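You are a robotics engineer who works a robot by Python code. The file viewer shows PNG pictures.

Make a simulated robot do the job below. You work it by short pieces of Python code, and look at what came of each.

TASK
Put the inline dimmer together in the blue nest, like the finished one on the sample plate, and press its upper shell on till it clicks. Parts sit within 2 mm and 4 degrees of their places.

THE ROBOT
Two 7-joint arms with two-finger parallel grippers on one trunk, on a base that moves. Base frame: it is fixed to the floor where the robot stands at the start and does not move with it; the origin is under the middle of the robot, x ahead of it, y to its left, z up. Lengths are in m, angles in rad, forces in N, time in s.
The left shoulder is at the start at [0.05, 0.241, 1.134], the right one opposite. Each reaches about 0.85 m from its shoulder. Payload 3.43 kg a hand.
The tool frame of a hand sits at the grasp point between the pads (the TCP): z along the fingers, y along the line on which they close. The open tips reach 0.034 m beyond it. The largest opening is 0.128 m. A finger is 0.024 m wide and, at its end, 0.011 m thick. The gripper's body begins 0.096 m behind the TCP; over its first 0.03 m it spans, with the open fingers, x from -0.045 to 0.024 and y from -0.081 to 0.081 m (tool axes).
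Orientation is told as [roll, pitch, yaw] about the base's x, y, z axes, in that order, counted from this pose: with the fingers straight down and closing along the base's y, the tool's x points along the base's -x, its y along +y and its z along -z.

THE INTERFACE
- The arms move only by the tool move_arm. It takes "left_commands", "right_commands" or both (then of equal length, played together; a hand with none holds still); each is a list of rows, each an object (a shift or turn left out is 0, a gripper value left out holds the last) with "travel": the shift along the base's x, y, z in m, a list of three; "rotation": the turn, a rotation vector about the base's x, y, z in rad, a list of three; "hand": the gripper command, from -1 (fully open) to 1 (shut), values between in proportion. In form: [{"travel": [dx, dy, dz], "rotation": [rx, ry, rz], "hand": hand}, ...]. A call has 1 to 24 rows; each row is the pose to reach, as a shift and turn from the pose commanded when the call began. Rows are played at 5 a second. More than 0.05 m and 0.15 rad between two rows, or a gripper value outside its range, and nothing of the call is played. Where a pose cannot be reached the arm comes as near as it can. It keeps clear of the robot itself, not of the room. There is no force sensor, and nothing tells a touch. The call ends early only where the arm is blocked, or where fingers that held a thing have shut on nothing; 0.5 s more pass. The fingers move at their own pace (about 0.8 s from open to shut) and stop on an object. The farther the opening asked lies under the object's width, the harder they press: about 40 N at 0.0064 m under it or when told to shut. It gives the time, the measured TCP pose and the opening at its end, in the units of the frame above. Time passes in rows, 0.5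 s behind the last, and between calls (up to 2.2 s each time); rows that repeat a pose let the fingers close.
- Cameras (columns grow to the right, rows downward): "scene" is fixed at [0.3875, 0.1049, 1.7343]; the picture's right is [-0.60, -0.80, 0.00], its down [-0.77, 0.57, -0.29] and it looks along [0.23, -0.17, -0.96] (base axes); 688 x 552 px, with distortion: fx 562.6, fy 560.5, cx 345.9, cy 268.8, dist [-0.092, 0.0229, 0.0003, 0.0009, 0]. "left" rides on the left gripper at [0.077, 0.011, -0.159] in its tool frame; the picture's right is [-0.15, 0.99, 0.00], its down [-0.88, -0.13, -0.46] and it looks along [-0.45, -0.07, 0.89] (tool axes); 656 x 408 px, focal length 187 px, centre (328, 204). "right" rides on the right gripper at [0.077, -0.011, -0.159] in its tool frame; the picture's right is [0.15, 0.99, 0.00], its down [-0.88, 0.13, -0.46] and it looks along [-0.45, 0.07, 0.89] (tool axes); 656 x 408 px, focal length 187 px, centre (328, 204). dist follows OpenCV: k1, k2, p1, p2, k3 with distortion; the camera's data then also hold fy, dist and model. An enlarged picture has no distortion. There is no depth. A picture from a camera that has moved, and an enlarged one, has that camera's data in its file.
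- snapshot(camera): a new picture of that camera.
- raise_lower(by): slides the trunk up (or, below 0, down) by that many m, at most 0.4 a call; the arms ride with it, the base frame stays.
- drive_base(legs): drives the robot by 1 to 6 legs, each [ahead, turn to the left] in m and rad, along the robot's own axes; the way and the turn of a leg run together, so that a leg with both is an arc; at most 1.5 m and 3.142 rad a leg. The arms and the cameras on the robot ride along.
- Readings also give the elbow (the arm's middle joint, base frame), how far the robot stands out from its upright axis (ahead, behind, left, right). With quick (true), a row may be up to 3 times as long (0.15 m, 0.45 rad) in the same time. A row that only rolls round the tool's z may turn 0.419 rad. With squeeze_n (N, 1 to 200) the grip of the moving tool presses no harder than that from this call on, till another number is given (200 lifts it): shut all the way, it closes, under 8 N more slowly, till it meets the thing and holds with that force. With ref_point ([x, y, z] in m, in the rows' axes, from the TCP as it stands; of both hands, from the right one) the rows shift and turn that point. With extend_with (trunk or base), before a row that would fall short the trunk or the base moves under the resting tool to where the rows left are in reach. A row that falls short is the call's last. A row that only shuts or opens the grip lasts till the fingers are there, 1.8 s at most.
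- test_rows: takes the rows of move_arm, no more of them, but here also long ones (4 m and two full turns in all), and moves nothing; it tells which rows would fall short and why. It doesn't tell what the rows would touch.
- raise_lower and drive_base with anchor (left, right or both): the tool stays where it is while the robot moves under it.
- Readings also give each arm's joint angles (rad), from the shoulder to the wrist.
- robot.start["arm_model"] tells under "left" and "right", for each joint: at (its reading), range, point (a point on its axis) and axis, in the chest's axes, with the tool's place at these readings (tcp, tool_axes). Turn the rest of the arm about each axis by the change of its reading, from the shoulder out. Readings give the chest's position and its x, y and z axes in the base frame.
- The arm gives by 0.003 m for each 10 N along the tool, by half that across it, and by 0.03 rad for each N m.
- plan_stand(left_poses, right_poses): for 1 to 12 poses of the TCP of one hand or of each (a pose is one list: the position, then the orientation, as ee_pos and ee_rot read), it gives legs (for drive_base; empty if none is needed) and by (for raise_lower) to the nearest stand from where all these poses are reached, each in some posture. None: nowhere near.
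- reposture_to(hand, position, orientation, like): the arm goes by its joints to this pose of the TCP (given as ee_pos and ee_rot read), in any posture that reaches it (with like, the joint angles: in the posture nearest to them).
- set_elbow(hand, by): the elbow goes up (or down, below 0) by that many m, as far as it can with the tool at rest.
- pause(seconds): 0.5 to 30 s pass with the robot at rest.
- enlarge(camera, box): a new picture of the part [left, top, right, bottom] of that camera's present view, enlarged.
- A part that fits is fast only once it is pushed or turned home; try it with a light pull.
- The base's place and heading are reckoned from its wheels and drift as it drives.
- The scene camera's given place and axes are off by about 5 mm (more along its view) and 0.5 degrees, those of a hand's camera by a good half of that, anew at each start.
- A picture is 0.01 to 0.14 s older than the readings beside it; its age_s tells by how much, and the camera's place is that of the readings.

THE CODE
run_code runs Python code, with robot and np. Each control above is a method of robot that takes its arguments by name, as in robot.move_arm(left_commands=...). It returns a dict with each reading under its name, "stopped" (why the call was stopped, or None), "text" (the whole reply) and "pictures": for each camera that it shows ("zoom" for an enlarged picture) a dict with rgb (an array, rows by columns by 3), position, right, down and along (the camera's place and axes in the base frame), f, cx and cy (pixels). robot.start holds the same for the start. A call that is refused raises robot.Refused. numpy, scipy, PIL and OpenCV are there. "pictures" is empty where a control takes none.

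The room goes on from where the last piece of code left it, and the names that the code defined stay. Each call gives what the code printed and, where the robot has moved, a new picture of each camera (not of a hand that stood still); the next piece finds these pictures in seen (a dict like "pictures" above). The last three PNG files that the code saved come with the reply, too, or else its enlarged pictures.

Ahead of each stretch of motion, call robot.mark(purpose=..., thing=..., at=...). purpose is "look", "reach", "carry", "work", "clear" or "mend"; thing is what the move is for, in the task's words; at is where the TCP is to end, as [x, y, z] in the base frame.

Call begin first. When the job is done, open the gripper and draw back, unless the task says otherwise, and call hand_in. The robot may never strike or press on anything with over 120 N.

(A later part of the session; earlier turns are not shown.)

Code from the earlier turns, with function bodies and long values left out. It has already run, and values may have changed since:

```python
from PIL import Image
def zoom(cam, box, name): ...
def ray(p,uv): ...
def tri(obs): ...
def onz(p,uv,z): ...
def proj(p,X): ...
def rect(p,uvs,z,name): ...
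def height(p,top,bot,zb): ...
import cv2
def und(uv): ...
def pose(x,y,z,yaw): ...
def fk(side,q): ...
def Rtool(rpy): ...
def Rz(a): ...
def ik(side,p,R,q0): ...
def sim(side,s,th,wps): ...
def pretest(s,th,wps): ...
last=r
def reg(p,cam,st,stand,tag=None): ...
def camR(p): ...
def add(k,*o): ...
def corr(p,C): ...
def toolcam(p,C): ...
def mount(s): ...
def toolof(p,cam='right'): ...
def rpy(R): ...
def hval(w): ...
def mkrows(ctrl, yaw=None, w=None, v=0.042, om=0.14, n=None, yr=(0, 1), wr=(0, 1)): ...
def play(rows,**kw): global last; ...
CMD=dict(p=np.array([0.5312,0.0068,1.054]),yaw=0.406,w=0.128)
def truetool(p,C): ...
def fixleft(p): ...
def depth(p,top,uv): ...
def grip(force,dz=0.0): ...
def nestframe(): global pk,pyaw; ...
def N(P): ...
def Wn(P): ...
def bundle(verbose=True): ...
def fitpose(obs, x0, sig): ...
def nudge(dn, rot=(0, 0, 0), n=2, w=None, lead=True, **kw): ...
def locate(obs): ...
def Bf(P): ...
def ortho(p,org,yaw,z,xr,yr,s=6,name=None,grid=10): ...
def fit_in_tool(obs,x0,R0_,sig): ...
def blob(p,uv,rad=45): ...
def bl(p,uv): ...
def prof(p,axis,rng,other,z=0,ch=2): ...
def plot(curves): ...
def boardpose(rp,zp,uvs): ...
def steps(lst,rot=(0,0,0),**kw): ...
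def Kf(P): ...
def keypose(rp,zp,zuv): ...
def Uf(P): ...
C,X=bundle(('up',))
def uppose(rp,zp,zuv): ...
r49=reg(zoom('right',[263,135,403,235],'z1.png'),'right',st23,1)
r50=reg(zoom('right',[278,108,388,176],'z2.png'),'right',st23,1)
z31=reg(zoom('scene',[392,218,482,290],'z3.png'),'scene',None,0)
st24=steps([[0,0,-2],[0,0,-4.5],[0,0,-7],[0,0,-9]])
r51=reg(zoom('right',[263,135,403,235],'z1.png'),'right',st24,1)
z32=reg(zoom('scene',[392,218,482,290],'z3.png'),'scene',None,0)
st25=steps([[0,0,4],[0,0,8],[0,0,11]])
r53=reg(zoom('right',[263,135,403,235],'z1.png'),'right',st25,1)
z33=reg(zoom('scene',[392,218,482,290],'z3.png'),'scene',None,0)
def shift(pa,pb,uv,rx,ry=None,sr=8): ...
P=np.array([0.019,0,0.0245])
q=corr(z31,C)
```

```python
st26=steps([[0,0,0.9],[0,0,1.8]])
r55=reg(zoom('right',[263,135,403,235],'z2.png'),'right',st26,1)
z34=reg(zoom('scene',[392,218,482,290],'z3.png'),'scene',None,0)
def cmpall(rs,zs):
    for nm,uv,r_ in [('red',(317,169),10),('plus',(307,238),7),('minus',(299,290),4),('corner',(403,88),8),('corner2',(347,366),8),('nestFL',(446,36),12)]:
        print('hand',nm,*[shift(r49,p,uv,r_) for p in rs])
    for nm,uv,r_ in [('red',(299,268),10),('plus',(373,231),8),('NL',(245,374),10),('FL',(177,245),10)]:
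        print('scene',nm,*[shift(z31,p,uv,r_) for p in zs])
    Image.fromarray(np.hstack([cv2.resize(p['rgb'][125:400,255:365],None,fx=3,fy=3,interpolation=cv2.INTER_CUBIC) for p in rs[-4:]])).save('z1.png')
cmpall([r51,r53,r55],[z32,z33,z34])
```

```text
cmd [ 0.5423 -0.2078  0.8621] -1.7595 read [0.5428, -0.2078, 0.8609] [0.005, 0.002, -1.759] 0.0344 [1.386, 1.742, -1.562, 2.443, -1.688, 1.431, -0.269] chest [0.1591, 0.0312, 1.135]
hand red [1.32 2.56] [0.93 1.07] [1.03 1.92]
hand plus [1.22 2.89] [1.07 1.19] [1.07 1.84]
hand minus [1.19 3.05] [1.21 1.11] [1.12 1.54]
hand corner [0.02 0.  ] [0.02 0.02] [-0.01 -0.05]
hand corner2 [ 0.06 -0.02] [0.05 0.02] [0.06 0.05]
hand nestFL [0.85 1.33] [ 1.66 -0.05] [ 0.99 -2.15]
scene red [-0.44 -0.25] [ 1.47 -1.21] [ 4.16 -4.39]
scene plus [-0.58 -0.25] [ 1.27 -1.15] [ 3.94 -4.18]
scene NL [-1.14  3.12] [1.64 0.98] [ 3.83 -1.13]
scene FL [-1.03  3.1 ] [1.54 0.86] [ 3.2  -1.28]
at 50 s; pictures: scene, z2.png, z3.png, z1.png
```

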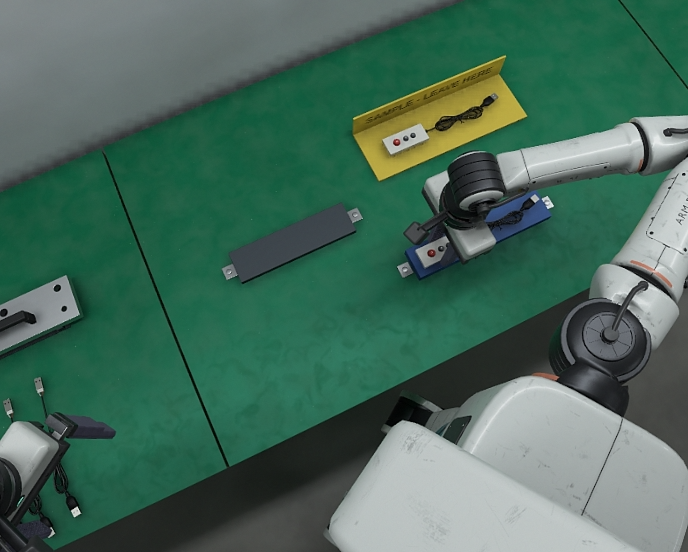

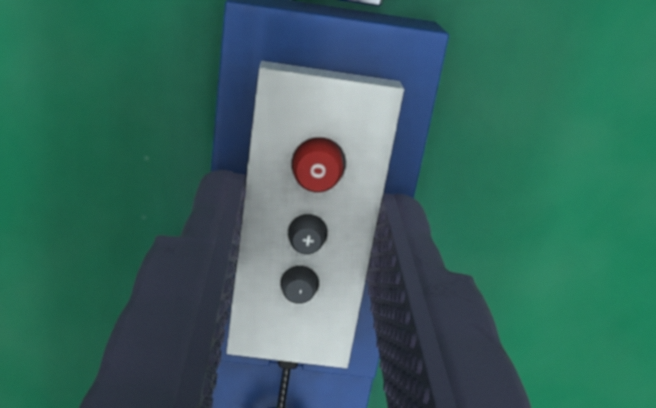

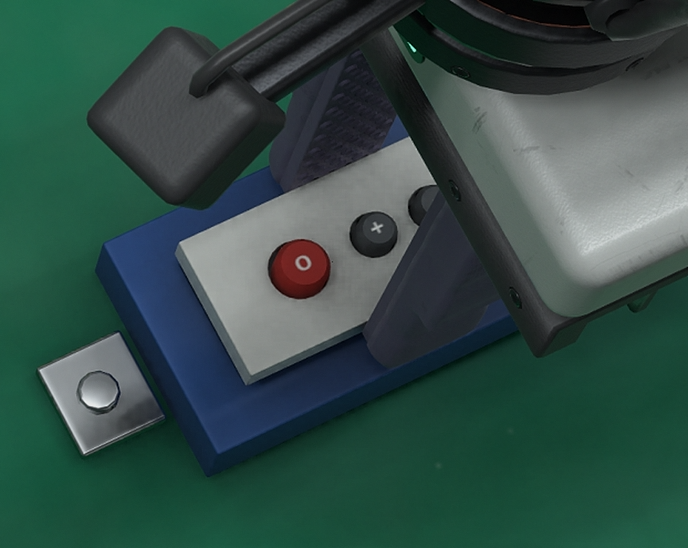

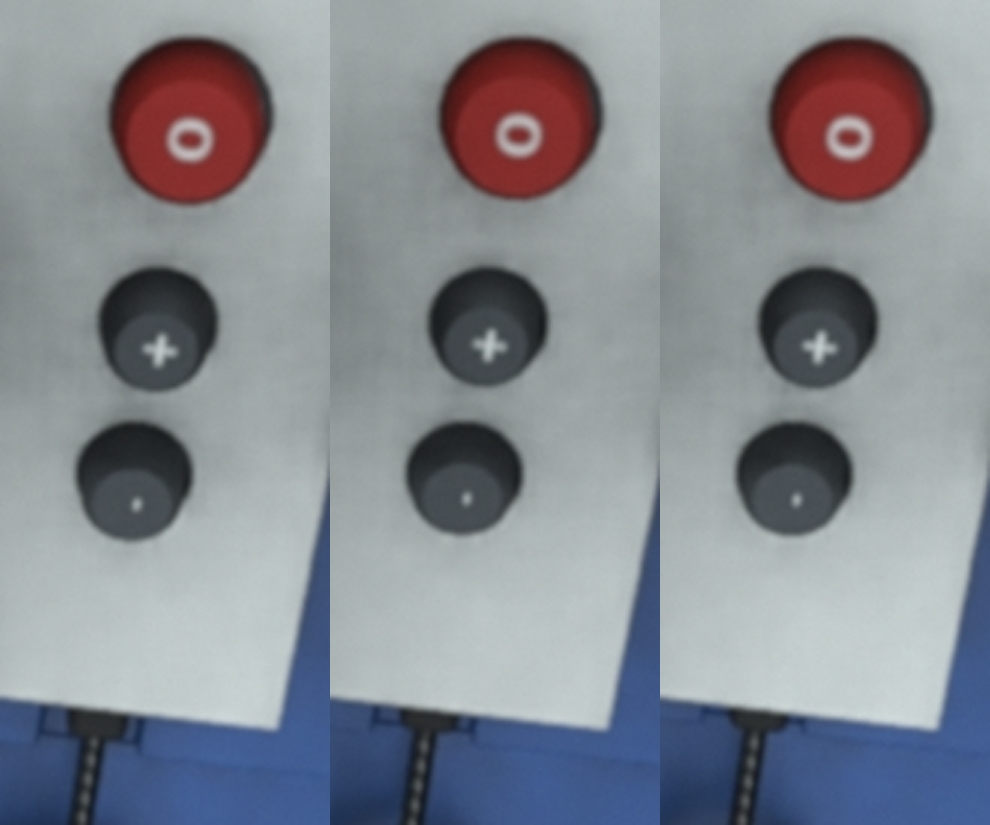

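```python
robot.mark(purpose='work',thing='upper shell',at=Wn([0.3,-0.1,38.3]).tolist())
st27=steps([[-0.1,0,-2.5],[-0.1,0,-6],[-0.1,0,-10],[-0.1,0,-14],[-0.1,0,-17.5]])
r56=reg(zoom('right',[263,135,403,235],'z2.png'),'right',st27,1)
z35=reg(zoom('scene',[392,218,482,290],'z3.png'),'scene',None,0)
cmpall([r51,r53,r55,r56],[z32,z33,z34,z35])
```

```text
cmd [ 0.5423 -0.2077  0.8446] -1.7595 read [0.5438, -0.2071, 0.8578] [0.009, 0.0, -1.758] 0.0344 [1.368, 1.731, -1.569, 2.435, -1.709, 1.417, -0.262] chest [0.1576, 0.0336, 1.1346]
hand red [1.32 2.56] [0.93 1.07] [1.03 1.92] [0.75 2.3 ]
hand plus [1.22 2.89] [1.07 1.19] [1.07 1.84] [0.83 2.7 ]
hand minus [1.19 3.05] [1.21 1.11] [1.12 1.54] [0.9  2.93]
hand corner [0.02 0.  ] [0.02 0.02] [-0.01 -0.05] [-0.03  0.  ]
hand corner2 [ 0.06 -0.02] [0.05 0.02] [0.06 0.05] [ 0.03 -0.02]
hand nestFL [0.85 1.33] [ 1.66 -0.05] [ 0.99 -2.15] [2.69 1.86]
scene red [-0.44 -0.25] [ 1.47 -1.21] [ 4.16 -4.39] [0.05 1.26]
scene plus [-0.58 -0.25] [ 1.27 -1.15] [ 3.94 -4.18] [0.01 1.09]
scene NL [-1.14  3.12] [1.64 0.98] [ 3.83 -1.13] [-0.65  4.1 ]
scene FL [-1.03  3.1 ] [1.54 0.86] [ 3.2  -1.28] [-0.46  3.98]
at 51 s; pictures: scene, right, z2.png, z3.png, z1.png
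```

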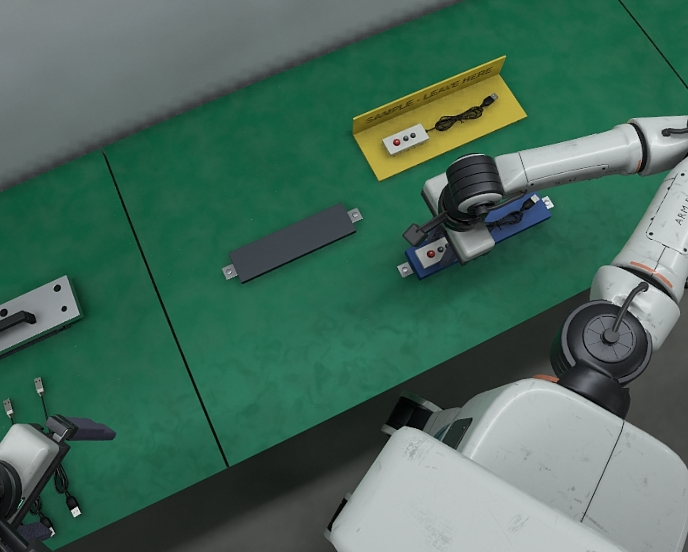

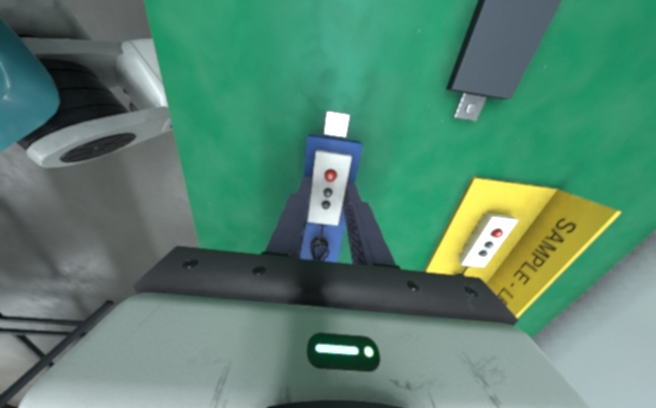

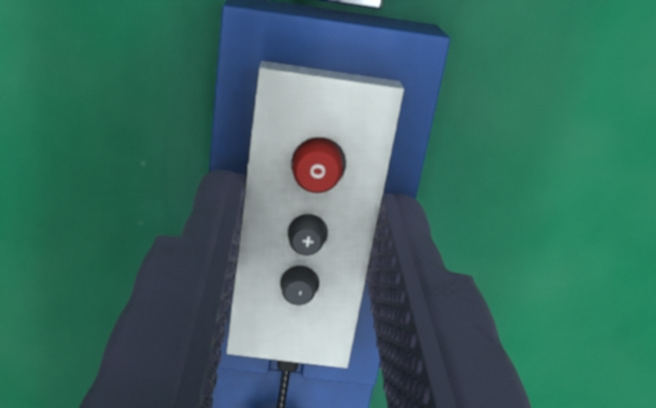

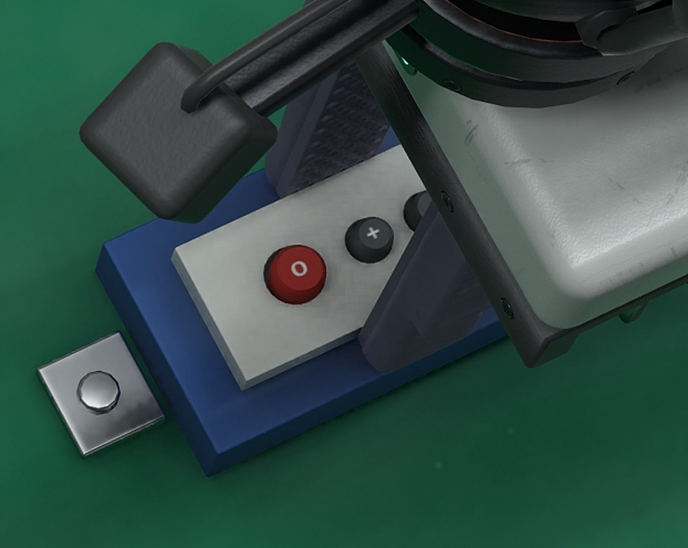

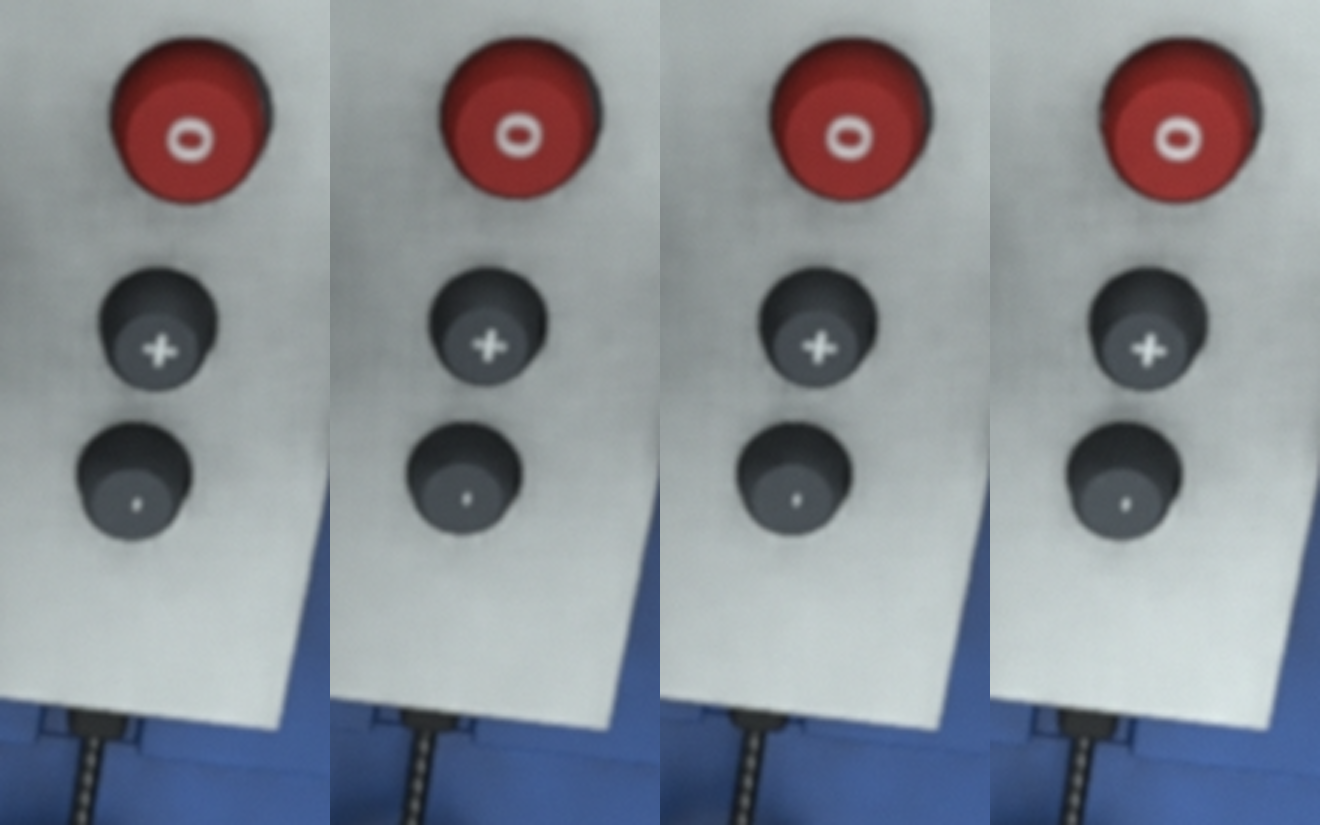

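```python
end=[0.62,-0.19,0.97]
robot.mark(purpose='clear',thing='upper shell',at=end)
play([dict(travel=[0,0,z],rotation=[0,0,0],hand=hh) for z,hh in ((0.006,1.0),(0.0122,1.0),(0.0122,hval(0.06)))])
if last['right_grip_width']>0.05:
    st28=play(mkrows([CMD['p']+[0,0,0.07],CMD['p']+[0.01,0,0.1],end],w=0.128,v=0.03))
    r57=reg(zoom('right',[210,135,340,235],'z1.png'),'right',st28,1)
    r58=reg(zoom('right',[360,185,470,265],'z2.png'),'right',st28,1)
    z36=reg(zoom('scene',[392,218,482,290],'z3.png'),'scene',None,0)
```

```text
cmd [ 0.5423 -0.2077  0.8568] -1.7595 read [0.5426, -0.2066, 0.8567] [0.001, 0.004, -1.758] 0.0603 [1.449, 1.733, -1.637, 2.438, -1.702, 1.431, -0.265] chest [0.1599, 0.0315, 1.1335]
cmd [ 0.62 -0.19  0.97] -1.7595 read [0.6193, -0.1895, 0.9697] [-0.001, 0.004, -1.759] 0.1262 [1.59, 1.499, -1.333, 2.14, -1.426, 1.782, -0.319] chest [0.1599, 0.0315, 1.1336]
at 54 s; pictures: scene, right, z1.png, z2.png, z3.png
```

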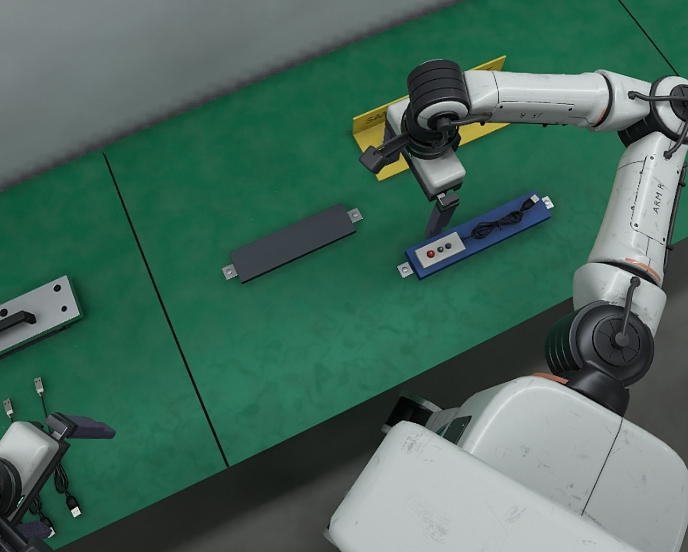

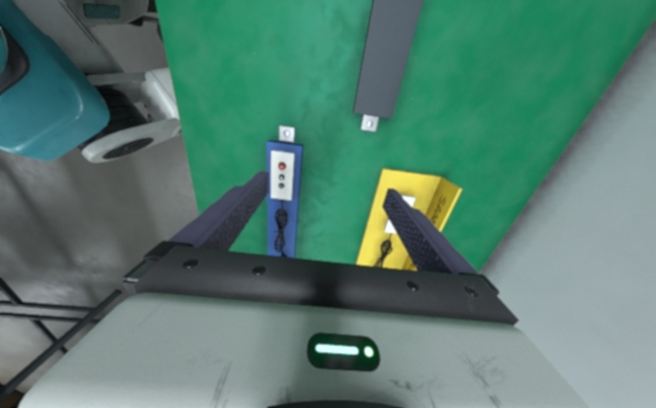

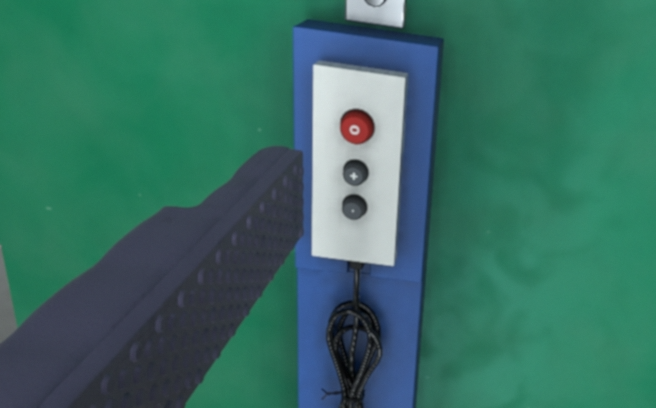

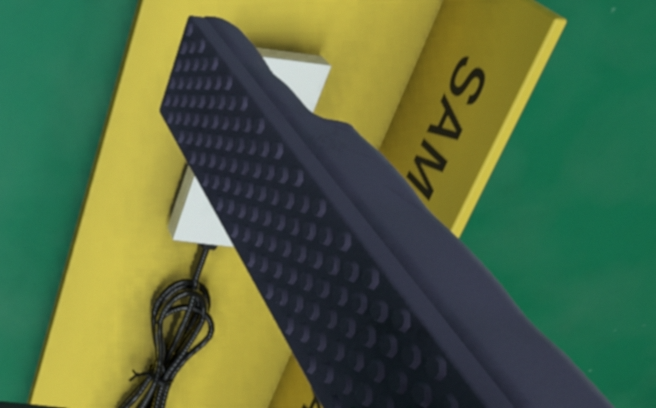

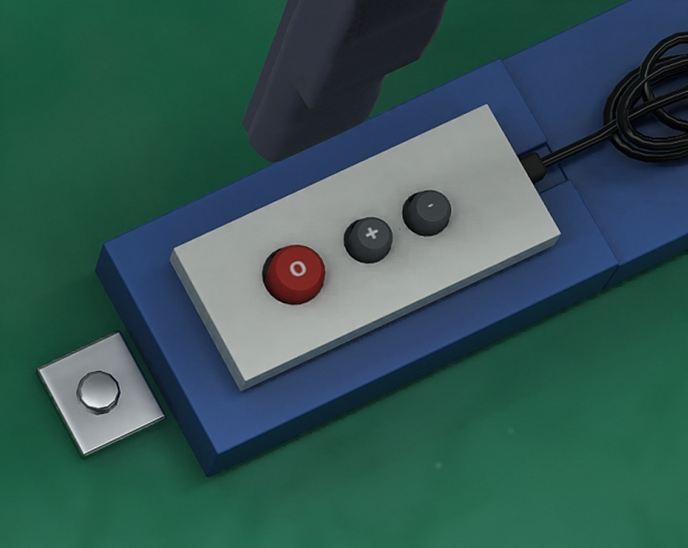

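```python
add('nest top near-left',(r57,(293,27)));add('nest top far-left',(r57,(439,46)));add('nest bot near-left',(r57,(308,19)));add('nest bot far-left',(r57,(445,37)))
add('samp FL',(r58,(331,65)));add('samp NR',(r58,(173,239)))
for k,(u1,u2) in {'NL':((313,65),(243.5,381)),'FL':((405,77),(173.5,249)),'FR':((394,266),(487,104)),'NR':((311,257),(560,235)),'red':((354,129.5),(297.5,269)),'plus':((353.5,175.5),(371.5,233)),'minus':((352.5,210),(430,205.5))}.items(): add('fin '+k,(r57,u1),(z36,u2))
C,X=bundle(('fin',));nestframe()
for k in X:
    if k.startswith(('fin','s2')): print(k,N(X[k]).round(2))
for nm,uv,r_ in [('red',(299,268),10),('plus',(373,231),8),('NL',(245,374),10),('FL',(177,245),10)]: print(nm,shift(z31,z35,uv,r_),shift(z31,z36,uv,r_))
z37=zoom('scene',[390,170,565,300],'z1.png')
```

```text
rms 0.844142332045103
scene [ 0.34 -2.27 -2.28  0.13 -4.5  -4.56] [1.3  1.38 0.73 1.4  1.31 0.73]
left [-2.37 -1.01 -2.49  1.6   5.72 -0.84] [0.62 0.68 0.66 1.17 1.27 1.27]
right [-0.62 -4.1   2.59 -2.21  2.52  6.49] [0.23 0.23 0.35 0.94 0.94 0.82]
base [-0.55 -2.31  5.27] [0.55 0.88 1.38]
hw 0.53 0.12
dw 1.62 0.29
('right', 23.1) [-0.9 -0.4 -0.9 -1.4 -0.4  0.2] reading [-0.9  0.1 -1.  -1.2 -1.4 -0.2]
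('right', 29.5) [-1.   0.3 -0.2 -0.1 -0.1  1.1] reading [-0.6  0.4 -0.2 -0.2  0.5  1.5]
('right', 41.6) [ 0.5 -1.4  0.3 -0.  -0.1  0.3] reading [ 0.5 -1.8  1.1 -0.4  0.   0.3]
('right', 54.2) [-2.1 -0.3 -0.4  0.8 -0.5 -1.1] reading [-2.1 -0.7 -0.3  0.9 -0.6 -1.1]
fin NL [ 0.5338 -0.1632  0.8306] [0.2 0.3 0.9] [1.3, 0.8]
fin FL [ 0.5676 -0.1699  0.8301] [0.2 0.4 1. ] [0.2, 0.1]
fin FR [ 0.5526 -0.2491  0.83  ] [0.3 0.5 1.1] [0.4, 0.2]
fin NR [ 0.5184 -0.242   0.8312] [0.3 0.4 0.9] [1.9, 0.9]
fin red [ 0.5464 -0.1877  0.8354] [0.2 0.4 1. ] [0.1, 0.1]
fin plus [ 0.5432 -0.2064  0.8353] [0.2 0.4 1. ] [0.3, 0.2]
fin minus [ 0.5405 -0.2211  0.8353] [0.3 0.4 1. ] [0.5, 0.3]
nest [ 0.5435 -0.207   0.8196] -100.55631735385067
s2 a [-37.57  14.79   7.28]
s2 d [-37.6  -14.99   7.56]
s2 sw2 [0.13 0.01 3.78]
s2 sw3 [-18.87  -0.05   3.79]
fin NL [-41.33 -17.57  11.03]
fin FL [-40.95  16.9   10.47]
fin FR [39.71 16.71 10.35]
fin NR [ 38.95 -18.28  11.56]
fin red [-19.52  -0.69  15.77]
fin plus [-0.56 -0.4  15.67]
fin minus [14.38 -0.4  15.67]
red [0.05 1.26] [-1.23  1.39]
plus [0.01 1.09] [-1.14  1.38]
NL [-0.65  4.1 ] [-1.83  4.37]
FL [-0.46  3.98] [-2.03  4.59]
at 54 s; pictures: z1.png
```

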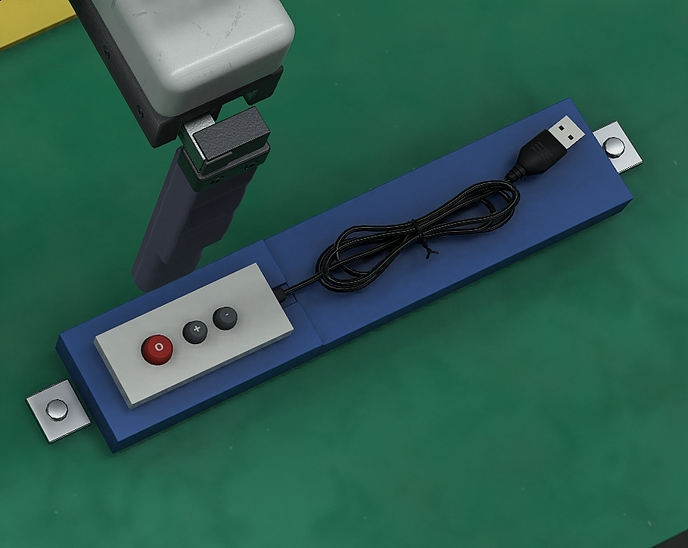

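Request:
hand_in()

```text
Handed in.
```

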